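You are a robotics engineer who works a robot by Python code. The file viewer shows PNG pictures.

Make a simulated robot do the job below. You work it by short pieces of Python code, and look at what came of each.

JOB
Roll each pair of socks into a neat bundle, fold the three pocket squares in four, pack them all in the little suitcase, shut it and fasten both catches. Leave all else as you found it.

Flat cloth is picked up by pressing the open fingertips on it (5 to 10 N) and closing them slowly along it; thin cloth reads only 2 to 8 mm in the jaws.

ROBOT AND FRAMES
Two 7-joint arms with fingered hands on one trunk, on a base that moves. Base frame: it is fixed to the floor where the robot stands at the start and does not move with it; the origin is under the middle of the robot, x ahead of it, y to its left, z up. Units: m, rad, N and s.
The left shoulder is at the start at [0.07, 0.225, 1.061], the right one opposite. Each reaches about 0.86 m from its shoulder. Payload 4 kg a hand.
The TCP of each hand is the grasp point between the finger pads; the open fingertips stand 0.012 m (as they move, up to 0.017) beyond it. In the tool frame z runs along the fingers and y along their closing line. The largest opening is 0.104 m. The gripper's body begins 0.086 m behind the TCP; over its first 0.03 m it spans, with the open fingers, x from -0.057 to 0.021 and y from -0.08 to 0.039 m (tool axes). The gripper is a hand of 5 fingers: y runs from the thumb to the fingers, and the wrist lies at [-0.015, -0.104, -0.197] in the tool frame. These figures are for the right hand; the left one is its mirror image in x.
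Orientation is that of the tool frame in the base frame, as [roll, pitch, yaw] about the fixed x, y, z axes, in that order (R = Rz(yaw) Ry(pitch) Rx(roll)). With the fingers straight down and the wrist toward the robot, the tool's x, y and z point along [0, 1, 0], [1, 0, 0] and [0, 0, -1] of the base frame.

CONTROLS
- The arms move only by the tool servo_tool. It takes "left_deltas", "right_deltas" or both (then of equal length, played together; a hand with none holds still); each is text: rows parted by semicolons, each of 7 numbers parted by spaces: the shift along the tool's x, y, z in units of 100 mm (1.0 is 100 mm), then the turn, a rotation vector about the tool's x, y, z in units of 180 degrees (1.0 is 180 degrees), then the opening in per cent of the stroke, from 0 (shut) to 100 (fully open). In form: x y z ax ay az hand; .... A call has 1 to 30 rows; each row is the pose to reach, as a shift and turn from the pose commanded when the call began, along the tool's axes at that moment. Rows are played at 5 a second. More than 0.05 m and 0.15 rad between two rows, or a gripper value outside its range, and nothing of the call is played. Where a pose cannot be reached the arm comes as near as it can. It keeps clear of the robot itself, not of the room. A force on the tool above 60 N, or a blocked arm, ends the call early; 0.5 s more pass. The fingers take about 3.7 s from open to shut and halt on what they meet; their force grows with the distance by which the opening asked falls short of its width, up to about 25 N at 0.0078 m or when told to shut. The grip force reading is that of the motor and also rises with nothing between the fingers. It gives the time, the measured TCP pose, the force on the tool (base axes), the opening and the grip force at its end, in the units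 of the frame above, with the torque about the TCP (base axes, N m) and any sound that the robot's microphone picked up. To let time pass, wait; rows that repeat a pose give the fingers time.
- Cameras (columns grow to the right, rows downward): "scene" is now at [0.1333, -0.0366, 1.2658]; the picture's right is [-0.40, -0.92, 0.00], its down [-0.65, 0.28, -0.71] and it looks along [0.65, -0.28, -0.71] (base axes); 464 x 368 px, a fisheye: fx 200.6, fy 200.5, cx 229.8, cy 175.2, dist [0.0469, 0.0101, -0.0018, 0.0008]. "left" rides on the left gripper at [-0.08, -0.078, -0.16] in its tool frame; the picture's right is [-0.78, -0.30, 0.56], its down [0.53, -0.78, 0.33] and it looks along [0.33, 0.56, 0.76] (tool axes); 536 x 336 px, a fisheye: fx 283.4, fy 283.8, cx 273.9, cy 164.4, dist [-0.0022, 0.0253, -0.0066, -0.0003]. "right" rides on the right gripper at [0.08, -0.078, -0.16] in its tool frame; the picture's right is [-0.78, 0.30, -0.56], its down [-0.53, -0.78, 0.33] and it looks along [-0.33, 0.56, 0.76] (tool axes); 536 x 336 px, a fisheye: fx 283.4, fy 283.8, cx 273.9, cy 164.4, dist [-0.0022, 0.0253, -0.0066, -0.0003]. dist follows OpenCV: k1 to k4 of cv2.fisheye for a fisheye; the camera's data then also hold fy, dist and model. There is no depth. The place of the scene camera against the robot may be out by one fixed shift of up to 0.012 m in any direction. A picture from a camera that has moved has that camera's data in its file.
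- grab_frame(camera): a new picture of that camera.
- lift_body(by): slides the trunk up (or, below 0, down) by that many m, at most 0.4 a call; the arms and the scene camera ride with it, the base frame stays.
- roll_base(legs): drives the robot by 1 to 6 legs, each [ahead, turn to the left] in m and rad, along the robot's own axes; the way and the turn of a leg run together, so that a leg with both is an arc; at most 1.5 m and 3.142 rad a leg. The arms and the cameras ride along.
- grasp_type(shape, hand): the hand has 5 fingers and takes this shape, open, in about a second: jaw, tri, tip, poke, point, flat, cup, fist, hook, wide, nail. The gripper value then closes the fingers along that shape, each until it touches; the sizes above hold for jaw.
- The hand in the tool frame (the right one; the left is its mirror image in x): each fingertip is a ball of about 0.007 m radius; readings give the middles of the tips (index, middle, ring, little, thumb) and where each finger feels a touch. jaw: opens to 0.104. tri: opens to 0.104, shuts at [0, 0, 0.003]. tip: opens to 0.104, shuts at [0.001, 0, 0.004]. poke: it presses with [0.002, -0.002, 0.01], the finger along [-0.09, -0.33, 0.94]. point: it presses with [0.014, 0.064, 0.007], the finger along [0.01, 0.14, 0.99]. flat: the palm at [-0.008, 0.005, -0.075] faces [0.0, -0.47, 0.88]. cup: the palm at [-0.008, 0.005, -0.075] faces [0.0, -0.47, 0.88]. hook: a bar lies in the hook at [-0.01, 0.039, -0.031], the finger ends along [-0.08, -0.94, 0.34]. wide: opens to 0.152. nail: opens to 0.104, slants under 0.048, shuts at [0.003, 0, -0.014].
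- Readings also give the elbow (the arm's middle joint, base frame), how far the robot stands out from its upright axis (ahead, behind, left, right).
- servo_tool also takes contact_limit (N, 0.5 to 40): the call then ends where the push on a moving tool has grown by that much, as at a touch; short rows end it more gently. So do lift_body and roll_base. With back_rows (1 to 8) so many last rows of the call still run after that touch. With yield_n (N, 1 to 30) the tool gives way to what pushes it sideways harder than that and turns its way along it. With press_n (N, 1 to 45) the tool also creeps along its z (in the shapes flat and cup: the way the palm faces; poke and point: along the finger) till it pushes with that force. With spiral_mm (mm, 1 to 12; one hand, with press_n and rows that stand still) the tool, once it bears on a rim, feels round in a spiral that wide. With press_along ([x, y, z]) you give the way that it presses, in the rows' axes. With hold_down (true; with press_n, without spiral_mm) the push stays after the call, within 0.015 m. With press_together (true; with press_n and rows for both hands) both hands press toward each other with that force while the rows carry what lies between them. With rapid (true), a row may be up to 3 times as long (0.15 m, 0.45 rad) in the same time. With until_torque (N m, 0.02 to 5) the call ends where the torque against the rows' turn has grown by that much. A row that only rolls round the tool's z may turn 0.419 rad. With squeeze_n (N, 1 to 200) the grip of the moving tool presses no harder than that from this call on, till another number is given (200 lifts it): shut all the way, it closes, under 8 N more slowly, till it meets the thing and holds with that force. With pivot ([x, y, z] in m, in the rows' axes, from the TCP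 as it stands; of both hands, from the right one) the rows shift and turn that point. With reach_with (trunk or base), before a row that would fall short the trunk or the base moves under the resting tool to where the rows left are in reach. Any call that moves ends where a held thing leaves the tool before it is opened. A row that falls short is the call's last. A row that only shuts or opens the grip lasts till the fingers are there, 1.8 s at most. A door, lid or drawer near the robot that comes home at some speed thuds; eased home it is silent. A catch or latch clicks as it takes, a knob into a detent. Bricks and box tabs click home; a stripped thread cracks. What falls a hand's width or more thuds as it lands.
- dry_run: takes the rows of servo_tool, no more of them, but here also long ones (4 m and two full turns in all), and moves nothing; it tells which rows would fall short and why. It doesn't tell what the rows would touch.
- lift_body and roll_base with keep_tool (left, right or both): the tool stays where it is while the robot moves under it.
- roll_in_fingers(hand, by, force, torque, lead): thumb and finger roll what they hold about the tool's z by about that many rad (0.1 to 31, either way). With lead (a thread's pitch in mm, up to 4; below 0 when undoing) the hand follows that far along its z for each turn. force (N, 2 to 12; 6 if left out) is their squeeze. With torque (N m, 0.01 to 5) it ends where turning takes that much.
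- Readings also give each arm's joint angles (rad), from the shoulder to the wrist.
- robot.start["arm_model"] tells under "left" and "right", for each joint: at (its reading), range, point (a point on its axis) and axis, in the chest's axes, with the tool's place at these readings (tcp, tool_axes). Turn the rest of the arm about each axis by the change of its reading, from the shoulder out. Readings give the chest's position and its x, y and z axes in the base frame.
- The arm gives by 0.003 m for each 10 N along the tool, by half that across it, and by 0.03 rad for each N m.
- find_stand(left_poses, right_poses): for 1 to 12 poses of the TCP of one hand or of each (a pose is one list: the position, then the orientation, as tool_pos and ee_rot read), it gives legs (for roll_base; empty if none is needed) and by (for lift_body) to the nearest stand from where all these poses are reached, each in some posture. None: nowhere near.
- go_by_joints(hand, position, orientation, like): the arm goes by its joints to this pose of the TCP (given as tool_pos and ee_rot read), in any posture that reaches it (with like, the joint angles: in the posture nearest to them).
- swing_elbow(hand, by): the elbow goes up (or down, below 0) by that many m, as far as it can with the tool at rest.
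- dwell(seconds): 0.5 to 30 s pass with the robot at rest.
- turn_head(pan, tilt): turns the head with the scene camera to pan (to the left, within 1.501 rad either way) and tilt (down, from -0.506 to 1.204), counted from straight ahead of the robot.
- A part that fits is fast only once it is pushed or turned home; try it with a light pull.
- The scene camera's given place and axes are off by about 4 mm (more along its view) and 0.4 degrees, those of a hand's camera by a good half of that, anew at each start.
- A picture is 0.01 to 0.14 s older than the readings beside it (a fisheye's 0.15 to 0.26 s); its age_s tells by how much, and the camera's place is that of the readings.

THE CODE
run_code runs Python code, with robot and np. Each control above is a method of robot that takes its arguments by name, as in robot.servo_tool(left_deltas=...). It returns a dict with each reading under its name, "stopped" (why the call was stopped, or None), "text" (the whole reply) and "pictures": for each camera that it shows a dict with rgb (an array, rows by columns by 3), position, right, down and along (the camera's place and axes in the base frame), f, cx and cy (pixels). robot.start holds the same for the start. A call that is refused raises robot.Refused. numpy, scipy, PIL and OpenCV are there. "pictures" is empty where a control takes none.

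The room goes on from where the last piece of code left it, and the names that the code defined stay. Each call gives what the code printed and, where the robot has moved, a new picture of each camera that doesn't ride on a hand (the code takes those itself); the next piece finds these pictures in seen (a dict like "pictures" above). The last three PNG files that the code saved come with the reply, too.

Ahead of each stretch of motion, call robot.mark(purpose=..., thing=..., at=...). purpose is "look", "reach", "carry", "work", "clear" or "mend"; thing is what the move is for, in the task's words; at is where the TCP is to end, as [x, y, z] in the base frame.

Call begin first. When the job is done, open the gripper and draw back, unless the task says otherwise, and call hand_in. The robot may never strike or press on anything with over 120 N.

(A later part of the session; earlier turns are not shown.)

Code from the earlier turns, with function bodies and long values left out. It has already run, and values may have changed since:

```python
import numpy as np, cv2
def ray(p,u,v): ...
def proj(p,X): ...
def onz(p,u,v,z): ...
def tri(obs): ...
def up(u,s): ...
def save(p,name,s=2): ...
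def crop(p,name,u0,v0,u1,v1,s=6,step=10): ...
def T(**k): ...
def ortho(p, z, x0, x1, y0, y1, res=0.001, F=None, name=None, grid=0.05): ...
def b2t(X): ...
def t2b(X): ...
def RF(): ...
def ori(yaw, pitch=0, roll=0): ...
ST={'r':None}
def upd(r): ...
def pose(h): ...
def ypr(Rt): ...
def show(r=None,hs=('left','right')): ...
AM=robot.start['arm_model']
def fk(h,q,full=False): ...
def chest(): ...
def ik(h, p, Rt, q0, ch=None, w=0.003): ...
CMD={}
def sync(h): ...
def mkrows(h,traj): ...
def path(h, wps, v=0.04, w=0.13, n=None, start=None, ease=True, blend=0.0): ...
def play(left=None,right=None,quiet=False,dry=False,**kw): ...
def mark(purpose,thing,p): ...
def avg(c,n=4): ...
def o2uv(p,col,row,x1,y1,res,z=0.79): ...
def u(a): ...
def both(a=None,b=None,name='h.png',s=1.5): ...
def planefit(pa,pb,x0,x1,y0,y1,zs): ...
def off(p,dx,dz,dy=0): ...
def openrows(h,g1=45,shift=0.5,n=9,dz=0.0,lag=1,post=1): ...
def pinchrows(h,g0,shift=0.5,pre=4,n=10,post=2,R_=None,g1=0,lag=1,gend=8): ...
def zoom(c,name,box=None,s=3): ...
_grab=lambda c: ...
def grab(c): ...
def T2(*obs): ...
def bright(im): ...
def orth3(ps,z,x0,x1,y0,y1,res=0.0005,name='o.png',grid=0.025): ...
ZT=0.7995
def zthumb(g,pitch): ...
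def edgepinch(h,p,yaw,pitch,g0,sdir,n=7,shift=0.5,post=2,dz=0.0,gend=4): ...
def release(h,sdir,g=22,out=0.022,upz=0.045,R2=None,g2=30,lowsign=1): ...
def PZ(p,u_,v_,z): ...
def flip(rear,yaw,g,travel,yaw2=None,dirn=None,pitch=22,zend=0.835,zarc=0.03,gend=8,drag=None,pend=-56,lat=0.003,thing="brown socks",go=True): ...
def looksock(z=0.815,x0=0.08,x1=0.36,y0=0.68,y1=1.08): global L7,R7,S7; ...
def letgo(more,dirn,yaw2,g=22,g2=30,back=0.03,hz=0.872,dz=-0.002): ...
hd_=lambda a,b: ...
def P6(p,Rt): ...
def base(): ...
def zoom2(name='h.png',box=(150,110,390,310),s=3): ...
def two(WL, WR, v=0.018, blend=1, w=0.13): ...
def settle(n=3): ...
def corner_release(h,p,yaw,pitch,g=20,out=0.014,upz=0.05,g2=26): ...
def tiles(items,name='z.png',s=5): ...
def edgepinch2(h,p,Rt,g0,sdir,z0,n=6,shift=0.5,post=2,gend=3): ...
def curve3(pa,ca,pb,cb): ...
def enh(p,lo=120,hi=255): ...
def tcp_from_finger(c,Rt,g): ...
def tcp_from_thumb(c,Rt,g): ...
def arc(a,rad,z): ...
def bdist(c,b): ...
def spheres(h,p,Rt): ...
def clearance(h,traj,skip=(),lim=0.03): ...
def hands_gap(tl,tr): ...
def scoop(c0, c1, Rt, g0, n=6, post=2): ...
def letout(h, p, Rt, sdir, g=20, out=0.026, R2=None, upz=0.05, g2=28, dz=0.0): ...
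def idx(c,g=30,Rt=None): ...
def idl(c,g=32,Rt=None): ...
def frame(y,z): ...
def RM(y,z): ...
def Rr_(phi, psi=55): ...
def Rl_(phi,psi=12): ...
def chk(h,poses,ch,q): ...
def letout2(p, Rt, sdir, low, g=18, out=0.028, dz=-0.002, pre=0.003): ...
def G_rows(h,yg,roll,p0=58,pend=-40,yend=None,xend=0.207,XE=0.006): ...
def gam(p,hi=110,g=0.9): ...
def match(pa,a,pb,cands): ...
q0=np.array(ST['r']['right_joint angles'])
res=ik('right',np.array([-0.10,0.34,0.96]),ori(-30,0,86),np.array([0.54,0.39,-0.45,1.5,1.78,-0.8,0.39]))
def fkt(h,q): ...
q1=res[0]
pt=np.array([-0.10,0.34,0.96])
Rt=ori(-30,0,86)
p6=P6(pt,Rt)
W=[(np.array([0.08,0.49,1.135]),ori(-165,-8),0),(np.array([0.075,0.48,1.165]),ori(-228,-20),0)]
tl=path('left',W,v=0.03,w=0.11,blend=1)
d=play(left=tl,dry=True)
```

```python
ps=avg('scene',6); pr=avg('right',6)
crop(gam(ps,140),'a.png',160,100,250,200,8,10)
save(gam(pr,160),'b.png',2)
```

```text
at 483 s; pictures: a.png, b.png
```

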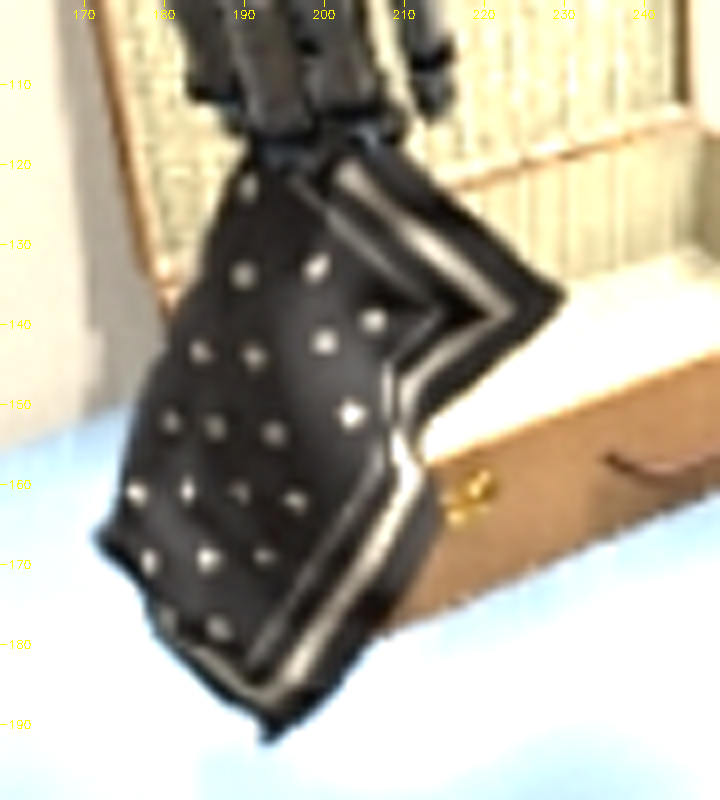

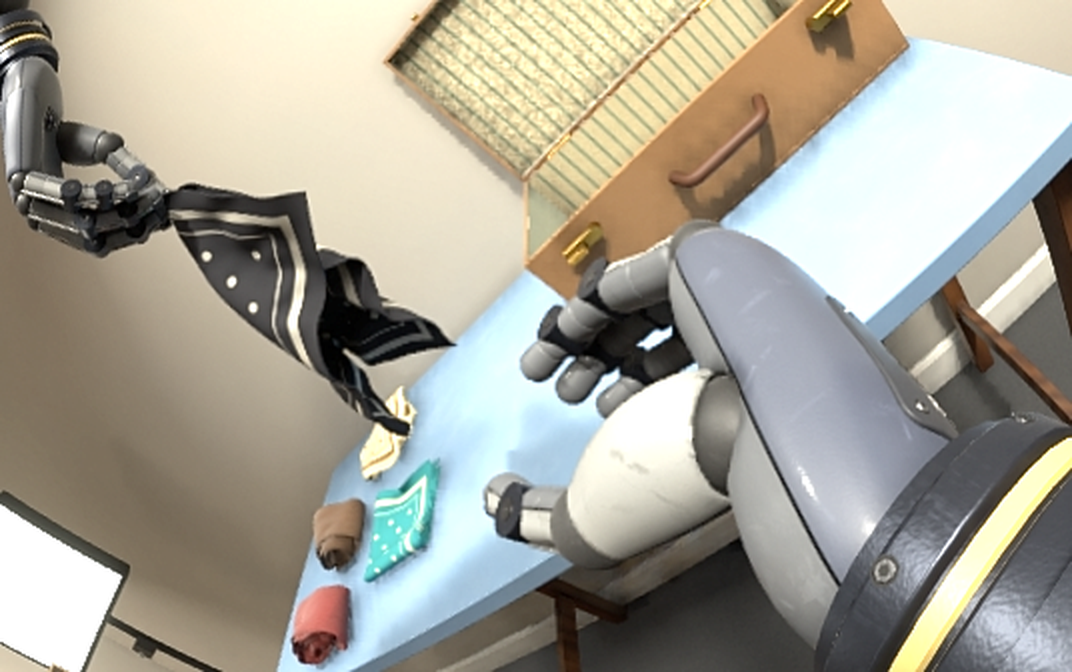

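```python
crop(gam(pr,130),'b.png',70,75,245,235,6,10)
print(T2((ps,230,136),(pr,152,96)))
print(T2((ps,193,192),(pr,204,217)))
print(T2((ps,193,192),(pr,228,172)))
pl=avg('left',6); save(gam(pl,160),'c.png',2)
```

```text
[0.0605 0.3988 1.0817] [0.0012 0.0012]
[0.06054998 0.39879653 1.08171506]
[0.0811 0.5249 0.9186] [0.0018 0.0018]
[0.08112266 0.52494885 0.91861775]
[0.1393 0.4928 0.8951] [0.0333 0.0333]
[0.13928088 0.49276537 0.89508515]
at 483 s; pictures: b.png, c.png
```

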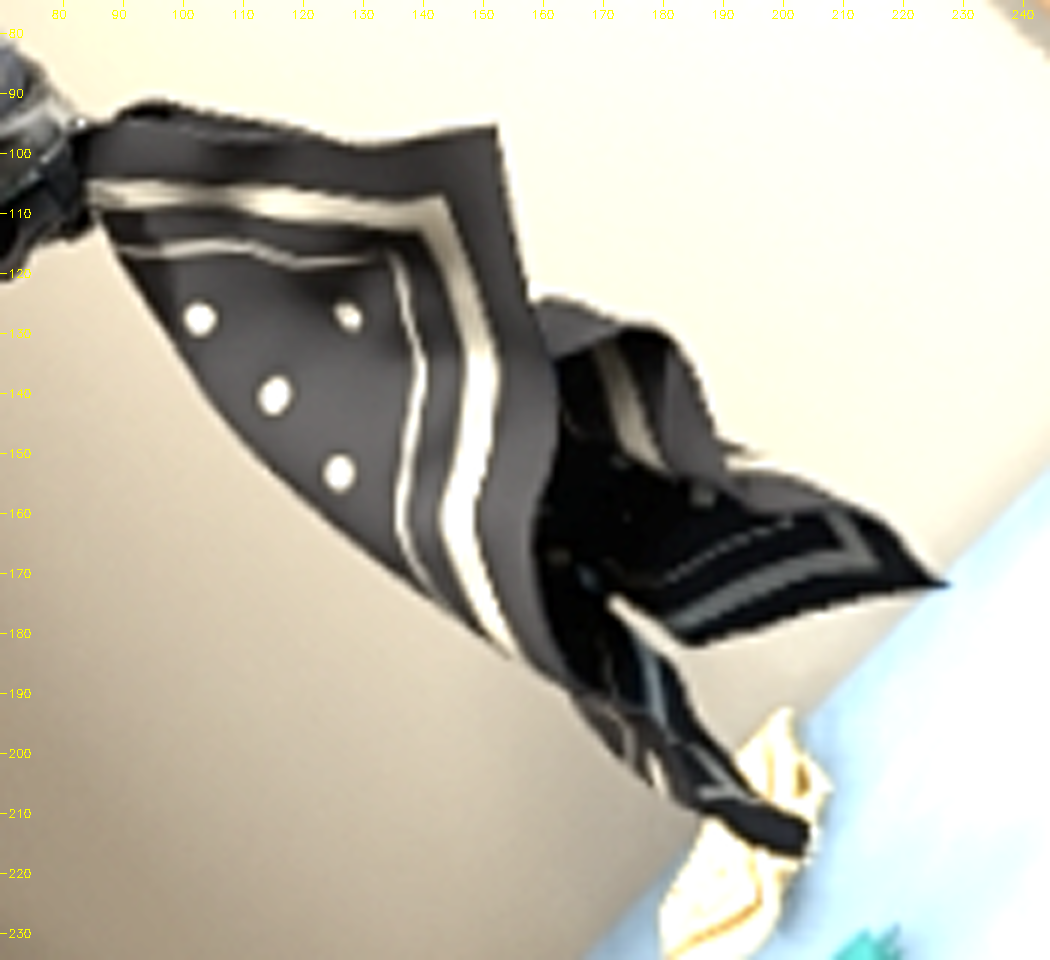

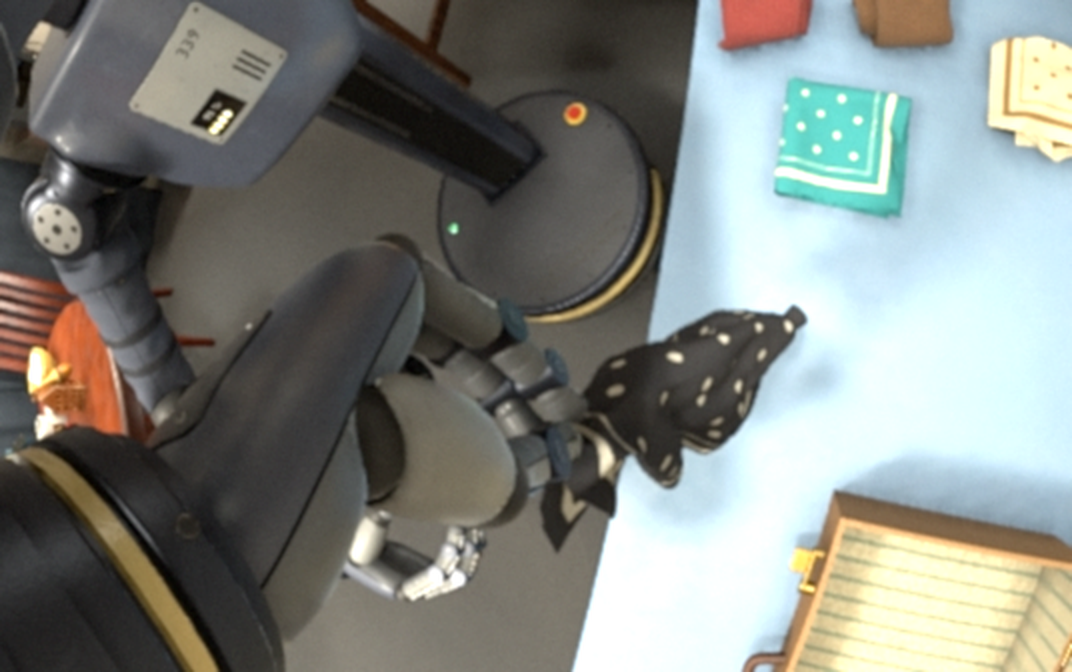

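```python
pts={}
pts['tip']=T2((ps,230,136),(pr,152,96),(pl,279,274))
pts['stripe']=T2((ps,223.5,138),(pr,143.5,108))
pts['thin']=T2((ps,214,138.5),(pr,135,117.5))
pts['d1']=T2((ps,206,139),(pr,128,127))
pts['d2']=T2((ps,199,133),(pr,103,127.5))
pts['d3']=T2((ps,200,142),(pr,115.5,140))
pts['d4']=T2((ps,203,151),(pr,126,153))
crop(gam(pl,130),'c.png',255,145,410,285,6,10)
for zz in (1.06,1.07,1.08,1.09,1.10,1.11):
    X=PZ(pl,306,258,zz); print(zz,np.round(X,3),np.round(proj(pr,t2b(X)),1),np.round(proj(ps,t2b(X)),1))
```

```text
[0.0561 0.4001 1.0827] [0.002  0.0038 0.0035]
[0.0619 0.4194 1.0821] [0.0016 0.0016]
[0.0713 0.4436 1.0852] [0.0022 0.0022]
[0.0772 0.4651 1.0877] [0.0016 0.0016]
[0.0714 0.4863 1.1163] [0.0021 0.0021]
[0.0678 0.4879 1.0919] [0.002 0.002]
[0.0572 0.487  1.0695] [0.0021 0.0021]
[0.0716 0.4194 1.06  ]
1.06 [0.072 0.419 1.06 ] [160.6 116.9] [221.9 142.8]
[0.0742 0.423  1.07  ]
1.07 [0.074 0.423 1.07 ] [153.5 113.5] [220.2 139.7]
[0.0769 0.4265 1.08  ]
1.08 [0.077 0.427 1.08 ] [146.6 110.1] [218.5 136.6]
[0.0796 0.4301 1.09  ]
1.09 [0.08 0.43 1.09] [139.9 106.8] [216.8 133.5]
[0.0823 0.4337 1.1   ]
1.1 [0.082 0.434 1.1  ] [133.3 103.6] [215.  130.3]
[0.0849 0.4373 1.11  ]
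1.11 [0.085 0.437 1.11 ] [126.9 100.5] [213.2 127. ]
at 483 s; pictures: c.png
```

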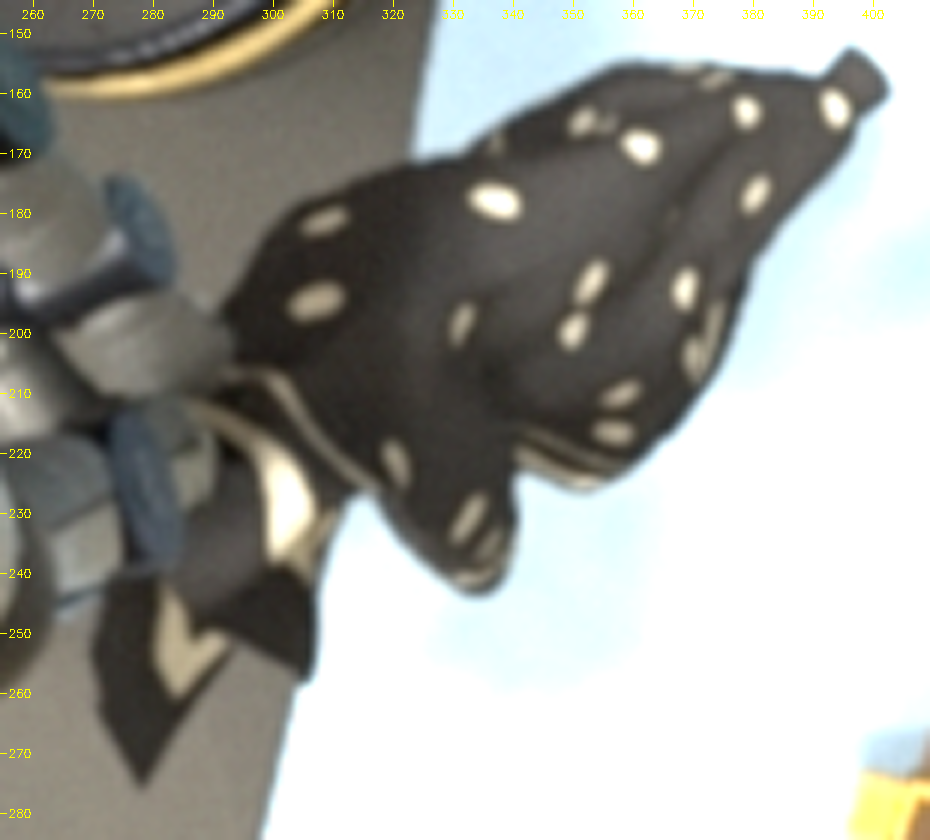

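```python
print(Rr_(0).as_matrix().round(2)); print(Rl_(0).as_matrix().round(2))
Rg=ori(-15,0,84)
print(Rg.as_matrix().round(2))
print(tcp_from_finger(np.zeros(3),Rg,30), tcp_from_thumb(np.zeros(3),Rg,30))
pre=tcp_from_finger(np.array([0.064,0.372,1.082]),Rg,30)
W=[(np.array([-0.02,0.335,1.04]),ori(-20,0,85),32),(pre,Rg,30)]
tr=path('right',W,v=0.035,blend=1)
d=play(right=tr,dry=True); print(len(tr),d['text'][:200])
fin=tcp_from_finger(np.array([0.056,0.424,1.082]),Rg,0)
chk('right',[(pre,Rg),(fin,Rg),(fin+[0,0,0.08],Rg)],(*base(),1.14),np.array(ST['r']['right_joint angles']))
print(hands_gap([(CMD['left'][0],CMD['left'][1],0)],[(fin,Rg,0)]))
print(clearance('right',tr))
```

```text
[[-0.57  0.    0.82]
 [ 0.    1.    0.  ]
 [-0.82  0.   -0.57]]
[[ 0.98  0.   -0.21]
 [ 0.   -1.    0.  ]
 [-0.21 -0.   -0.98]]
[[ 0.03  0.97  0.26]
 [ 0.1  -0.26  0.96]
 [ 0.99  0.   -0.1 ]]
[-0.02285953  0.00200677  0.00041811] [ 0.02202365 -0.00899003  0.00031359]
every row is in reach
right fingertips at the last pose, as now bent (base frame): [[0.49, 0.156, 1.089], [0.49, 0.155, 1.072], [0.487, 0.15, 1.055], [0.481, 0.137, 1.042], [0.449, 0.184, 1.083]]
7 every row is in reach
right fingertips at the last pose, as now bent (base frame): [[0.49, 0.156, 1.089], [0.49, 0.155, 1.072], [0.487, 0.15, 1.055], [0.481, 0.137, 1.042], [0.449, 0.184, 1.083]]
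right [0.041 0.374 1.082] err 0.0001 0.0 [ 1.11  0.34 -0.81  1.13  2.14 -0.94  0.36] [-0.4   0.29  1.01]
right [0.048 0.422 1.082] err 0.0 0.0 [ 1.08  0.33 -0.86  1.27  2.08 -0.82  0.46] [-0.4   0.29  1.  ]
right [0.048 0.422 1.162] err 0.0 0.0 [ 1.24  0.33 -0.87  1.28  2.06 -0.84  0.63] [-0.39  0.28  1.05]
gap (np.float64(0.044), 'tcp', 'tcp', 0)
(np.float64(0.044), 'tcp', 'tcp', 0)
right clear {}
{}
at 483 s; pictures: scene
```

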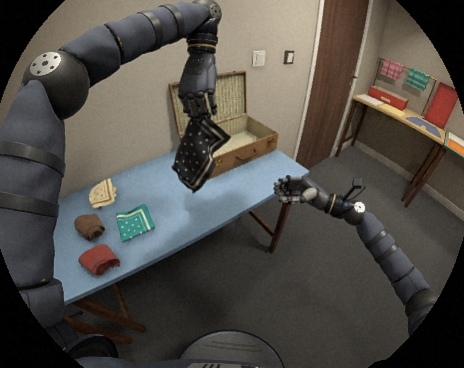

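```python
mark('reach','black pocket square',pre)
play(right=tr)
settle()
ps=avg('scene',6); pr=avg('right',6); pl=avg('left',6)
crop(gam(ps,140),'a.png',180,100,280,180,8,10)
crop(gam(pr,150),'b.png',160,100,340,270,5,10)
crop(gam(pl,150),'c.png',230,200,340,320,6,10)
```

```text
right t=484.6 [0.0402 0.3744 1.0834] [-14.7   0.3  84.2] F [-1.6 -5.5  2.4] w 0.0319 gf 0.1 elb [-0.4   0.29  1.01]
at 485 s; pictures: scene, a.png, b.png, c.png
```

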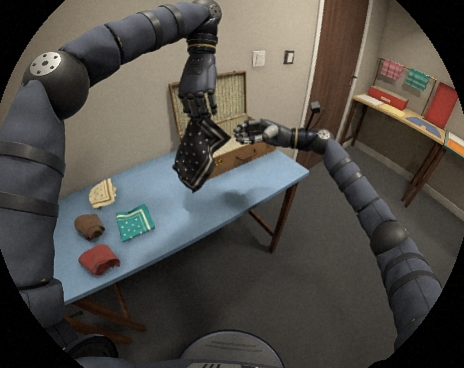

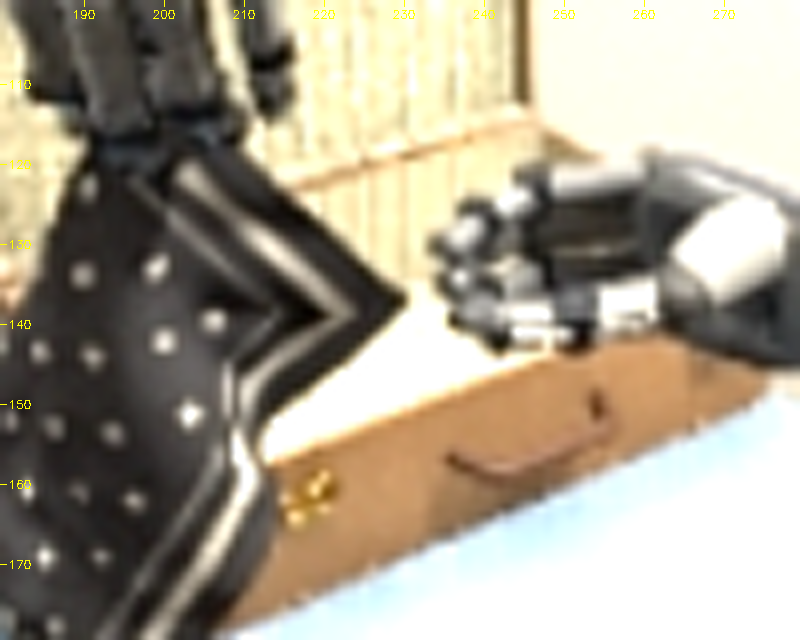

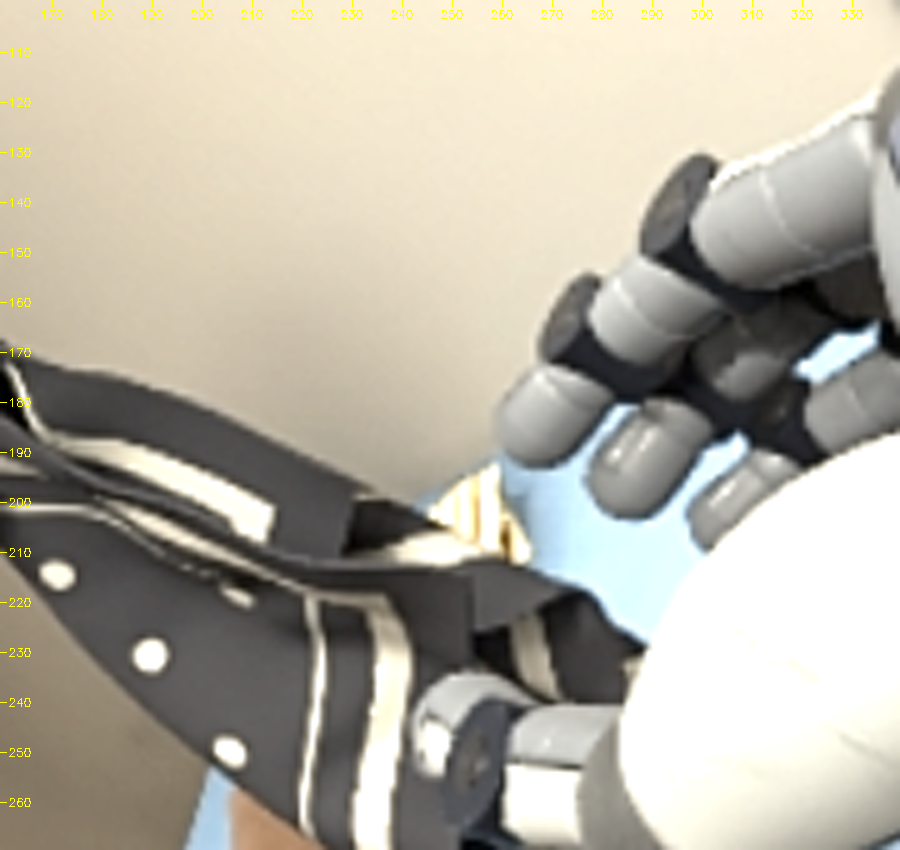

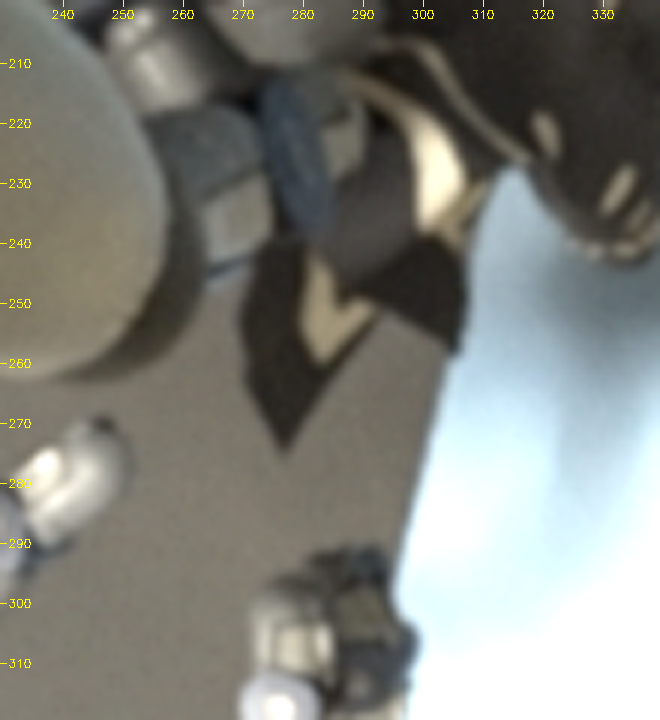

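```python
t1=T2((pr,253.5,213),(pl,277,275),(ps,230,136.5))
t1b=T2((pr,253.5,213),(pl,277,275))
t2=T2((pr,230.5,198.5),(pl,306,259))
s1=T2((pr,235,220),(pl,283,258))
s2=T2((pr,211,204),(pl,300,237))
```

```text
[0.0548 0.3999 1.0818] [0.0033 0.0037 0.0028]
[0.0529 0.3976 1.0816] [0.0029 0.0029]
[0.0803 0.4277 1.0882] [0.0012 0.0012]
[0.0557 0.4194 1.0831] [0.0018 0.0018]
[0.0751 0.4482 1.0966] [0.0043 0.0043]
at 485 s; pictures: none, as the robot has not moved
```

```python
cs=[(0.065,0.386,30),(0.065,0.400,29),(0.063,0.412,27),(0.061,0.421,24),(0.060,0.423,19),(0.060,0.423,14),(0.060,0.423,9),(0.060,0.423,4),(0.060,0.423,0),(0.060,0.423,0),(0.060,0.423,0)]
tr=[(tcp_from_finger(np.array([x,y,1.083]),Rg,g),Rg,g) for x,y,g in cs]
d=play(right=tr,dry=True); print(d['text'][:60])
mark('reach','black pocket square',tr[-1][0])
play(right=tr,squeeze_n=12)
settle()
ps=avg('scene',6); pr=avg('right',6); pl=avg('left',6)
crop(gam(ps,140),'a.png',170,100,270,200,7,10)
crop(gam(pr,150),'b.png',160,100,340,290,5,10)
crop(gam(pl,150),'c.png',230,200,340,320,6,10)
```

```text
every row is in reach
right fingertips at the last pose, as now bent (base frame): [[0.515, 0.198, 1.09], [0.515, 0.196, 1.073], [0.512, 0.191, 1.057], [0.505, 0.179, 1.043], [0.476, 0.224, 1.084]]
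every row is in reach
right fingertips at the last pose, as 
right t=488.1 [0.0506 0.4216 1.0839] [-14.8   0.3  84.2] F [-1.2 -3.2  3.3] w 0.0 gf 11.7 elb [-0.4   0.29  1.  ]
at 489 s; pictures: scene, a.png, b.png, c.png
```

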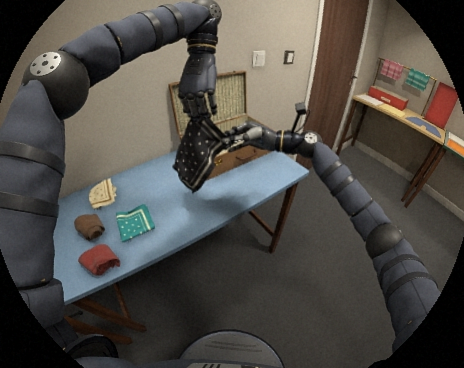

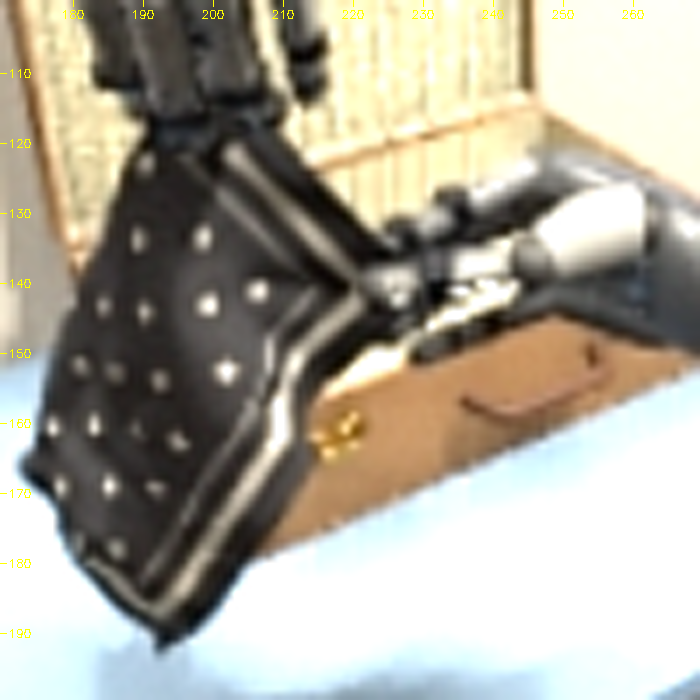

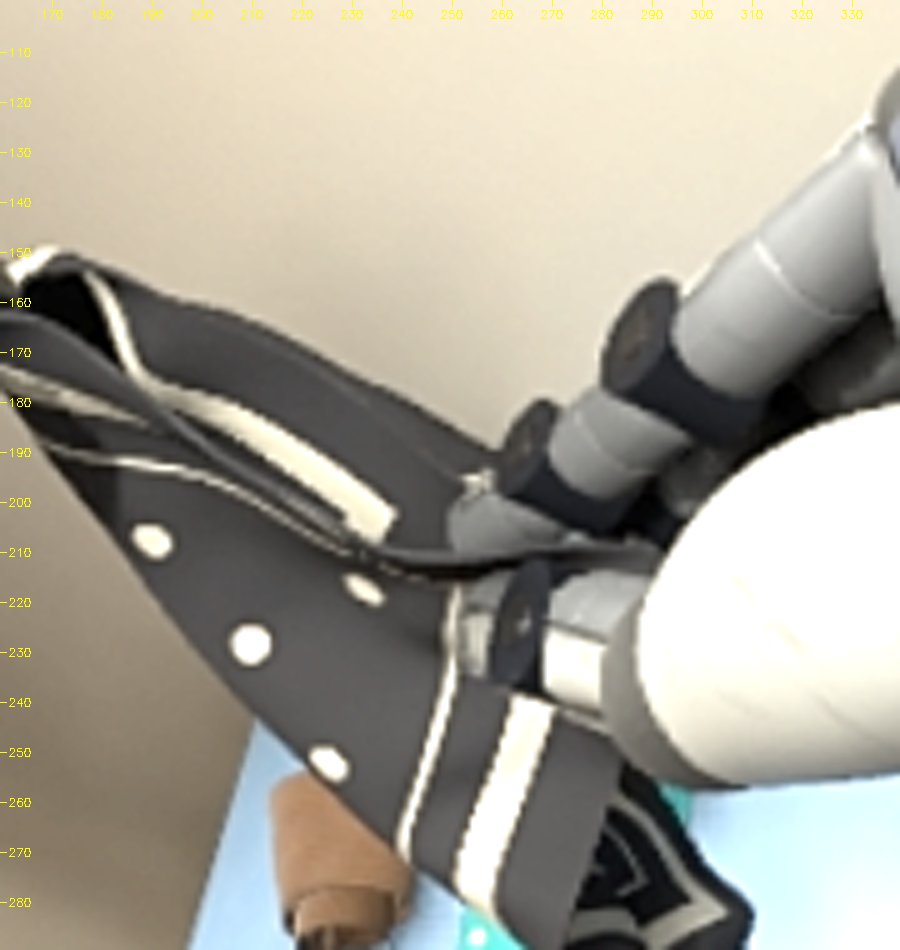

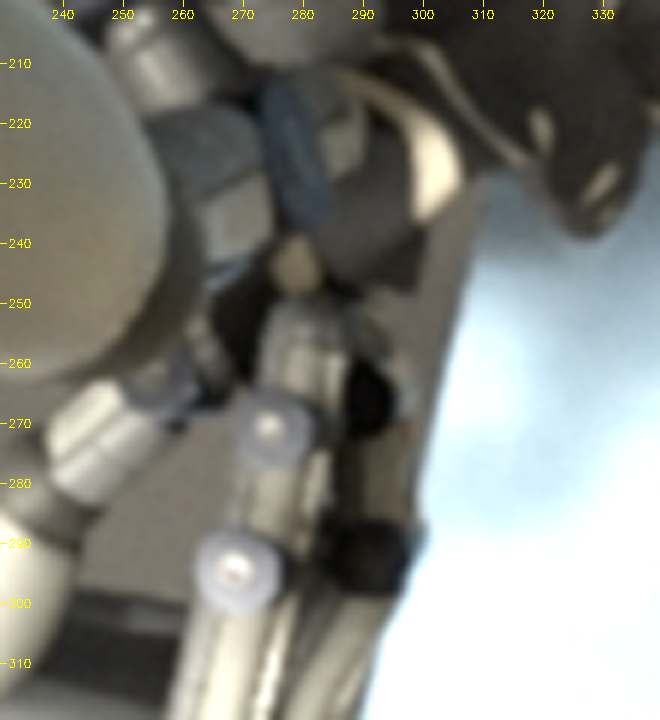

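```python
def Rh_(phi,psi=45):
    M=Rr_(phi,psi).as_matrix(); return RM(-M[:,1],M[:,2])
print(Rh_(0).as_matrix().round(2),ypr(Rh_(0)),ypr(Rh_(33)))
ye=0.515; dy=ye-0.675
seq=[(0.622,0.255,0),(0.634,0.243,-2),(0.707,0.198,-10),(0.826,0.112,-12),(0.755,0.075,14),(0.691,0.0225,33),(0.663,0.0225,33)]
qr=np.array(ST['r']['right_joint angles']); ql=np.array(ST['r']['left_joint angles'])
print(AM['right'].keys() if isinstance(AM['right'],dict) else type(AM['right']))
for nm,Rf in (('hand',Rh_),('Rr',Rr_)):
    print(nm)
    chk('right',[(np.array([-0.004,y+dy,ZT+h]),Rf(phi)) for y,h,phi in seq],(*base(),1.14),qr)
chk('left',[(np.array([0.214,y+dy,ZT+h]),Rl_(phi)) for y,h,phi in seq],(*base(),1.14),np.array([1.293,0.702,-0.681,1.552,1.677,-1.482,-0.407]))
print([j['range'] for j in robot.start['arm_model']['right']['joints']] if 'joints' in robot.start['arm_model']['right'] else robot.start['arm_model']['right'])
```

```text
[[ 0.71  0.    0.71]
 [-0.   -1.    0.  ]
 [ 0.71 -0.   -0.71]] [-90.  -0.  45.] [-90. -33.  45.]
dict_keys(['at', 'range', 'point', 'axis', 'slides', 'tcp', 'tool_axes'])
hand
right [-0.004  0.462  1.054] err 0.0001 0.0 [ 1.37  0.1  -1.25  1.92  0.43 -1.99  2.45] [-0.32  0.33  1.08]
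right [-0.004  0.474  1.042] err 0.0 0.0 [ 1.41  0.09 -1.34  1.92  0.44 -1.99  2.53] [-0.32  0.33  1.09]
right [-0.004  0.547  0.998] err 0.0 0.0 [ 1.63 -0.14 -1.72  1.86  0.62 -1.99  2.9 ] [-0.27  0.39  1.16]
right [-0.004  0.666  0.912] err 0.024 0.089 [ 1.39 -0.38 -1.85  1.68  0.45 -1.99  2.96] [-0.24  0.46  1.08]
right [-0.004  0.595  0.874] err 0.0 0.0 [ 1.19 -0.09 -1.65  1.81  0.4  -1.79  2.98] [-0.29  0.39  1.02]
right [-0.004  0.531  0.822] err 0.0 0.0 [ 1.08  0.21 -1.55  1.82  0.48 -1.38  2.94] [-0.37  0.33  0.99]
right [-0.004  0.503  0.822] err 0.0 0.0 [ 1.09  0.27 -1.54  1.81  0.51 -1.33  2.9 ] [-0.38  0.31  0.99]
Rr
right [-0.004  0.462  1.054] err 0.0 0.0 [ 1.22  0.44 -0.97  1.74  1.66 -1.   -1.54] [-0.42  0.27  1.04]
right [-0.004  0.474  1.042] err 0.0 0.0 [ 1.21  0.43 -1.01  1.78  1.6  -0.98 -1.5 ] [-0.42  0.27  1.04]
right [-0.004  0.547  0.998] err 0.0 0.0 [ 1.18  0.32 -1.14  1.9   1.25 -0.98 -1.27] [-0.39  0.29  1.03]
right [-0.004  0.666  0.912] err 0.0 0.0 [ 0.98  0.07 -1.32  1.9   0.78 -0.99 -1.05] [-0.35  0.36  0.96]
right [-0.004  0.595  0.874] err 0.0001 0.0 [ 0.69  0.27 -1.05  1.76  1.38 -0.71 -1.62] [-0.44  0.36  0.9 ]
right [-0.004  0.531  0.822] err 0.0 0.0 [ 0.47  0.19 -0.72  1.43  1.87 -0.95 -2.16] [-0.47  0.41  0.86]
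right [-0.004  0.503  0.822] err 0.0 0.0 [ 0.5   0.21 -0.68  1.37  1.91 -1.   -2.19] [-0.46  0.4   0.86]
left [0.214 0.462 1.054] err 0.0001 0.0 [ 1.53  0.43 -0.85  0.66  1.51 -1.55 -0.56] [0.06 0.77 1.14]
left [0.214 0.474 1.042] err 0.0 0.0 [ 1.46  0.5  -0.82  0.79  1.54 -1.52 -0.54] [0.07 0.8  1.12]
left [0.214 0.547 0.998] err 0.0 0.0 [ 1.17  0.77 -0.68  1.16  1.68 -1.4  -0.56] [0.07 0.9  1.06]
left [0.214 0.666 0.912] err 0.0 0.0 [ 0.76  1.06 -0.54  1.33  1.89 -1.28 -0.79] [0.04 1.01 1.03]
left [0.214 0.595 0.874] err 0.0 0.0 [ 1.13  0.73 -0.86  1.06  1.47 -1.51 -0.55] [0.07 0.88 1.04]
left [0.214 0.531 0.822] err 0.0033 0.008 [ 1.38  0.18 -1.08  0.15  1.26 -1.52 -0.77] [0.02 0.7  1.09]
left [0.214 0.503 0.822] err 0.0139 0.035 [ 1.39  0.13 -1.09  0.13  1.26 -1.49 -0.75] [0.01 0.69 1.09]
{'at': [1.66103, 1.31685, -0.92345, 1.88094, 1.4762, -1.71042, 0.51313], 'range': [[-1.15192, 2.96706], [-0.40143, 2.56563], [-2.56563, 2.56563], [0.03491, 2.51327], [-2.86234, 2.86234], [-2.00713, 2.00713], [-3.00197, 3.00197]], 'point': [[0.0698, -0.1549, 0.0001], [0.0698, -0.2249, 0.0001], [0.0946, -0.3207, 0.0024], [0.1667, -0.5403, 0.021], [0.2357, -0.5092, 0.0882], [0.363, -0.4067, 0.2213], [0.3962, -0.4066, 0.1774]], 'axis': [[0.0, -1.0, 0.0001], [0.0903, -0.0001, -0.9959], [0.2502, -0.9679, 0.0228], [-0.6534, -0.1514, 0.7417], [0.604, 0.4864, 0.6314], [0.3927, -0.871, 0.2953], [0.6027, 0.0012, -0.798]], 'slides': [False, False, False, False, False, False, False], 'tcp': [0.4677, -0.3915, 0.0242], 'tool_axes': [[-0.0011, 1.0, 0.0006], [1.0, 0.0011, 0.0011], [0.0011, 0.0006, -1.0]]}
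at 489 s; pictures: none, as the robot has not moved
```

```python
pL,RL=CMD['left'][:2]; pR,RR=CMD['right'][:2]
openL=[(pL,RL,g) for g in (10,20,30)]
WL=[(np.array([0.095,0.55,1.175]),ori(-185,-14),32),(np.array([0.12,0.63,1.12]),ori(-120,0,-5),32),(np.array([0.13,0.68,1.04]),ori(-65,0,-40),32)]
tl=openL+path('left',WL,v=0.035,w=0.135,blend=1,start=(pL,RL,30))
WR=[(np.array([0.045,0.425,1.14]),ori(15,0,55),0),(np.array([0.05,0.46,1.165]),ori(100,0,-15),0)]
tr=[(pR,RR,0)]*4+path('right',WR,v=0.03,w=0.125,blend=1)
n=max(len(tl),len(tr)); print(len(tl),len(tr))
tl+= [tl[-1]]*(n-len(tl)); tr+=[tr[-1]]*(n-len(tr))
print(ypr(Rr_(0,15)))
print(hands_gap(tl,tr)); clearance('left',tl); clearance('right',tr)
chk('right',[(p,R_) for p,R_,g in tr[::4]+[tr[-1]]],(*base(),1.14),np.array(ST['r']['right_joint angles']))
chk('left',[(p,R_) for p,R_,g in tl[::4]+[tl[-1]]],(*base(),1.14),np.array(ST['r']['left_joint angles']))
if n<=30:
    d=play(left=tl,right=tr,dry=True)
```

```text
27 26
[ 90.  -0. -15.]
gap (np.float64(0.043), 'tcp', 'tcp', 0)
(np.float64(0.043), 'tcp', 'tcp', 0)
left clear {}
right clear {}
right [0.052 0.421 1.083] err 0.0 0.0 [ 1.09  0.32 -0.86  1.25  2.08 -0.83  0.46] [-0.4   0.3   1.01]
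right [0.052 0.421 1.089] err 0.0 0.0 [ 1.13  0.3  -0.86  1.2   2.09 -0.9   0.41] [-0.39  0.3   1.02]
right [0.047 0.424 1.127] err 0.0001 0.0 [ 1.47  0.09 -0.91  0.7   2.09 -1.41  0.08] [-0.32  0.32  1.12]
right [0.046 0.431 1.144] err 0.0082 0.019 [ 1.72 -0.17 -0.93  0.13  2.07 -1.72 -0.5 ] [-0.27  0.4   1.2 ]
right [0.047 0.44  1.151] err 0.0196 0.045 [ 1.78 -0.22 -0.95  0.13  2.04 -1.8  -0.92] [-0.26  0.41  1.22]
right [0.049 0.45  1.158] err 0.0208 0.047 [ 1.84 -0.27 -0.99  0.13  1.99 -1.87 -1.35] [-0.26  0.43  1.23]
right [0.05  0.459 1.164] err 0.0113 0.026 [ 1.9  -0.32 -1.03  0.13  1.93 -1.9  -1.79] [-0.26  0.45  1.25]
right [0.05  0.46  1.165] err 0.0097 0.022 [ 1.91 -0.32 -1.04  0.12  1.93 -1.9  -1.84] [-0.26  0.45  1.25]
left [0.075 0.48  1.165] err 0.0 0.0 [ 2.21  0.16 -2.15  0.81  2.45 -1.99 -2.69] [-0.02  0.73  1.33]
left [0.08  0.499 1.168] err 0.0 0.0 [ 2.22  0.21 -2.17  0.83  2.52 -1.98 -2.5 ] [-0.02  0.75  1.33]
left [0.094 0.547 1.173] err 0.0 0.0 [ 2.29  0.35 -2.26  0.93  2.68 -1.89 -2.04] [0.   0.8  1.34]
left [0.106 0.585 1.151] err 0.0 0.0 [ 2.36  0.55 -2.36  1.12  2.79 -1.66 -1.64] [0.02 0.86 1.33]
left [0.117 0.621 1.126] err 0.0 0.0 [ 2.48  0.75 -2.52  1.34  2.84 -1.38 -1.27] [0.02 0.94 1.33]
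left [0.124 0.648 1.091] err 0.0 0.0 [ 2.49  0.97 -2.55  1.47  2.79 -1.2  -0.86] [0.03 1.   1.29]
left [0.128 0.671 1.054] err 0.0 0.0 [ 2.48  1.22 -2.55  1.59  2.67 -1.04 -0.42] [0.02 1.05 1.23]
left [0.13 0.68 1.04] err 0.0 0.0 [ 2.49  1.31 -2.55  1.65  2.59 -0.98 -0.23] [0.02 1.07 1.21]
right hand would fall short: row 13, 14, 15, 16, 17, 18, 19, 20, 21, 22, 23, 24, 25, 26, 27 (row 13: the arm is stretched; short by 0.003 m and 0.122 rad; the last pose is in reach with the trunk moved by 0.05 m; with reach_with the robot looks for a place from which the rows are in reach)
left fingertips at the last pose, as now bent (base frame): [[0.651, 0.413, 1.042], [0.665, 0.415, 1.031], [0.68, 0.42, 1.022], [0.698, 0.421, 1.023], [0.657, 0.425, 1.04]]
right fingertips at the last pose, as now bent (base frame): [[0.501, 0.249, 1.159], [0.517, 0.244, 1.164], [0.531, 0.239, 1.173], [0.543, 0.239, 1.189], [0.506, 0.237, 1.162]]
at 489 s; pictures: scene
```

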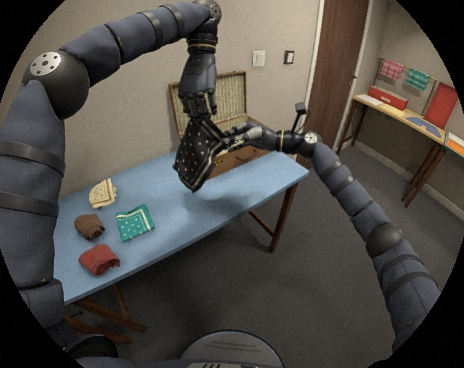

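```python
WR=[(np.array([0.025,0.43,1.135]),ori(15,15,62),0),(np.array([0.025,0.49,1.155]),Rr_(0,32),0)]
tr=[(pR,RR,0)]*4+path('right',WR,v=0.03,w=0.125,blend=1)
tl=openL+path('left',WL,v=0.035,w=0.135,blend=1,start=(pL,RL,30))
n=max(len(tl),len(tr)); print(len(tl),len(tr))
tl+= [tl[-1]]*(n-len(tl)); tr+=[tr[-1]]*(n-len(tr))
hands_gap(tl,tr); clearance('left',tl); clearance('right',tr)
chk('right',[(p,R_) for p,R_,g in tr[::4]+[tr[-1]]],(*base(),1.14),np.array(ST['r']['right_joint angles']))
d=play(left=tl,right=tr,dry=True)
if 'every row is in reach' in d['text']:
    mark('carry','black pocket square',WR[-1][0])
    play(left=tl,right=tr)
    settle()
    ps=avg('scene',6); pr=avg('right',6); pl=avg('left',6)
    crop(gam(ps,140),'a.png',150,90,270,240,6,10)
    both(gam(pl,160),gam(pr,160))
```

```text
27 26
gap (np.float64(0.043), 'tcp', 'tcp', 0)
left clear {}
right clear {}
right [0.052 0.421 1.083] err 0.0 0.0 [ 1.09  0.32 -0.86  1.25  2.08 -0.83  0.46] [-0.4   0.3   1.01]
right [0.049 0.422 1.089] err 0.0 0.0 [ 1.11  0.3  -0.85  1.21  2.1  -0.89  0.39] [-0.39  0.3   1.01]
right [0.03  0.429 1.126] err 0.0001 0.0 [ 1.32  0.16 -0.81  0.88  2.17 -1.33 -0.03] [-0.34  0.31  1.07]
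right [0.025 0.442 1.139] err 0.0 0.0 [ 1.47  0.06 -0.82  0.71  2.12 -1.52 -0.43] [-0.31  0.33  1.12]
right [0.025 0.457 1.144] err 0.0 0.0 [ 1.54  0.03 -0.85  0.76  2.03 -1.57 -0.77] [-0.3   0.34  1.14]
right [0.025 0.473 1.149] err 0.0 0.0 [ 1.57  0.04 -0.88  0.95  1.92 -1.55 -1.05] [-0.31  0.33  1.15]
right [0.025 0.488 1.154] err 0.0 0.0 [ 1.58  0.08 -0.91  1.19  1.79 -1.49 -1.29] [-0.31  0.32  1.16]
right [0.025 0.49  1.155] err 0.0 0.0 [ 1.58  0.09 -0.91  1.22  1.78 -1.48 -1.31] [-0.32  0.32  1.16]
every row is in reach
left fingertips at the last pose, as now bent (base frame): [[0.651, 0.413, 1.042], [0.665, 0.415, 1.031], [0.68, 0.42, 1.022], [0.698, 0.421, 1.023], [0.657, 0.425, 1.04]]
right fingertips at the last pose, as now bent (base frame): [[0.491, 0.286, 1.148], [0.504, 0.278, 1.157], [0.514, 0.272, 1.171], [0.52, 0.272, 1.189], [0.492, 0.273, 1.153]]
left t=495.7 [0.1296 0.6805 1.0401] [-64.8  -0.2 -40. ] F [ 0.6 -3.2  1.4] w 0.0344 gf 0.2 elb [0.02 1.08 1.17]
right t=495.7 [0.0229 0.4904 1.1551] [ 90.3   0.2 -32.4] F [ 0.8 -2.9  1.2] w 0.0 gf 11.5 elb [-0.32  0.32  1.15]
at 497 s; pictures: scene, a.png, h.png
```

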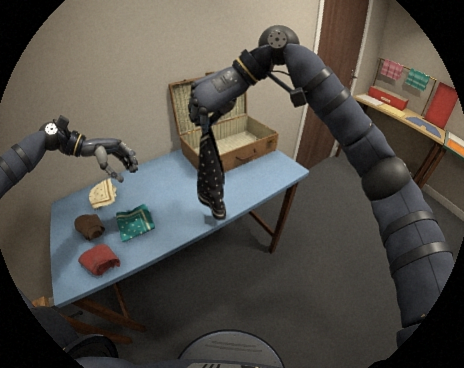

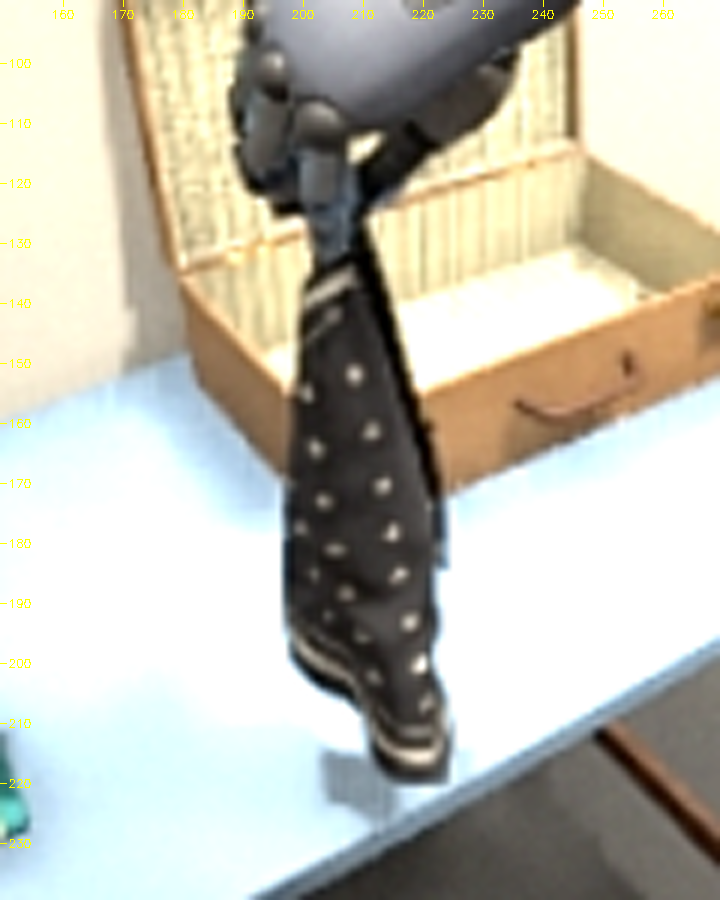

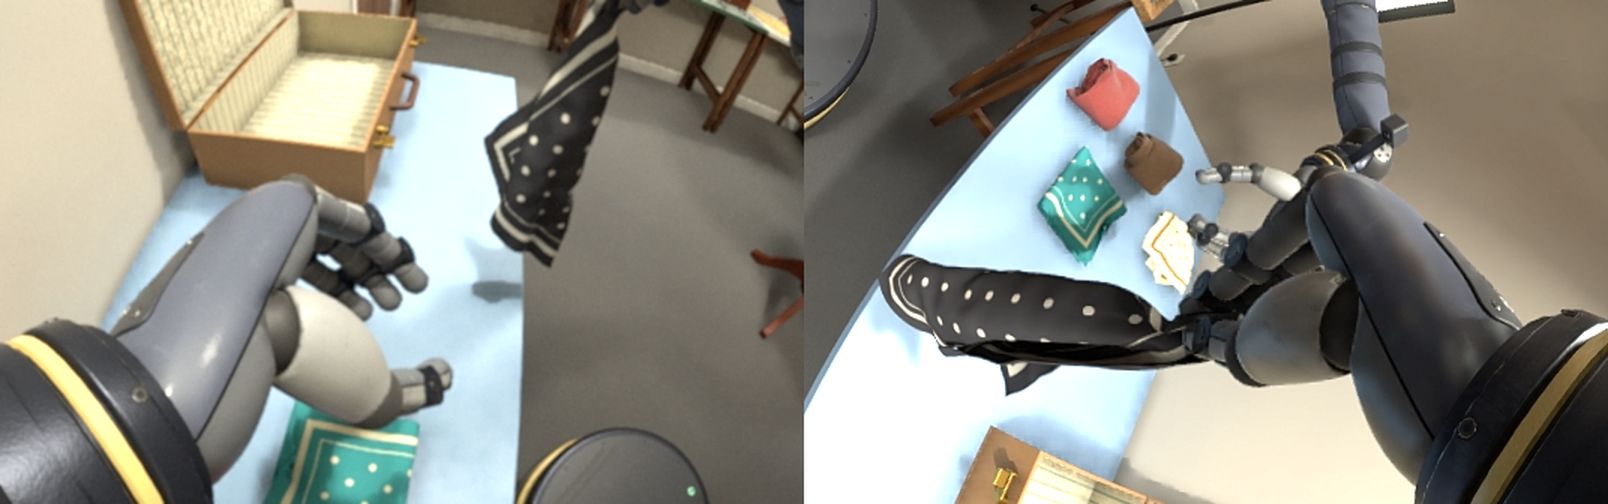

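```python
crop(gam(pl,130),'b.png',310,0,440,185,6,10)
crop(gam(pr,130),'c.png',45,160,290,275,5,10)
```

```text
at 497 s; pictures: b.png, c.png
```

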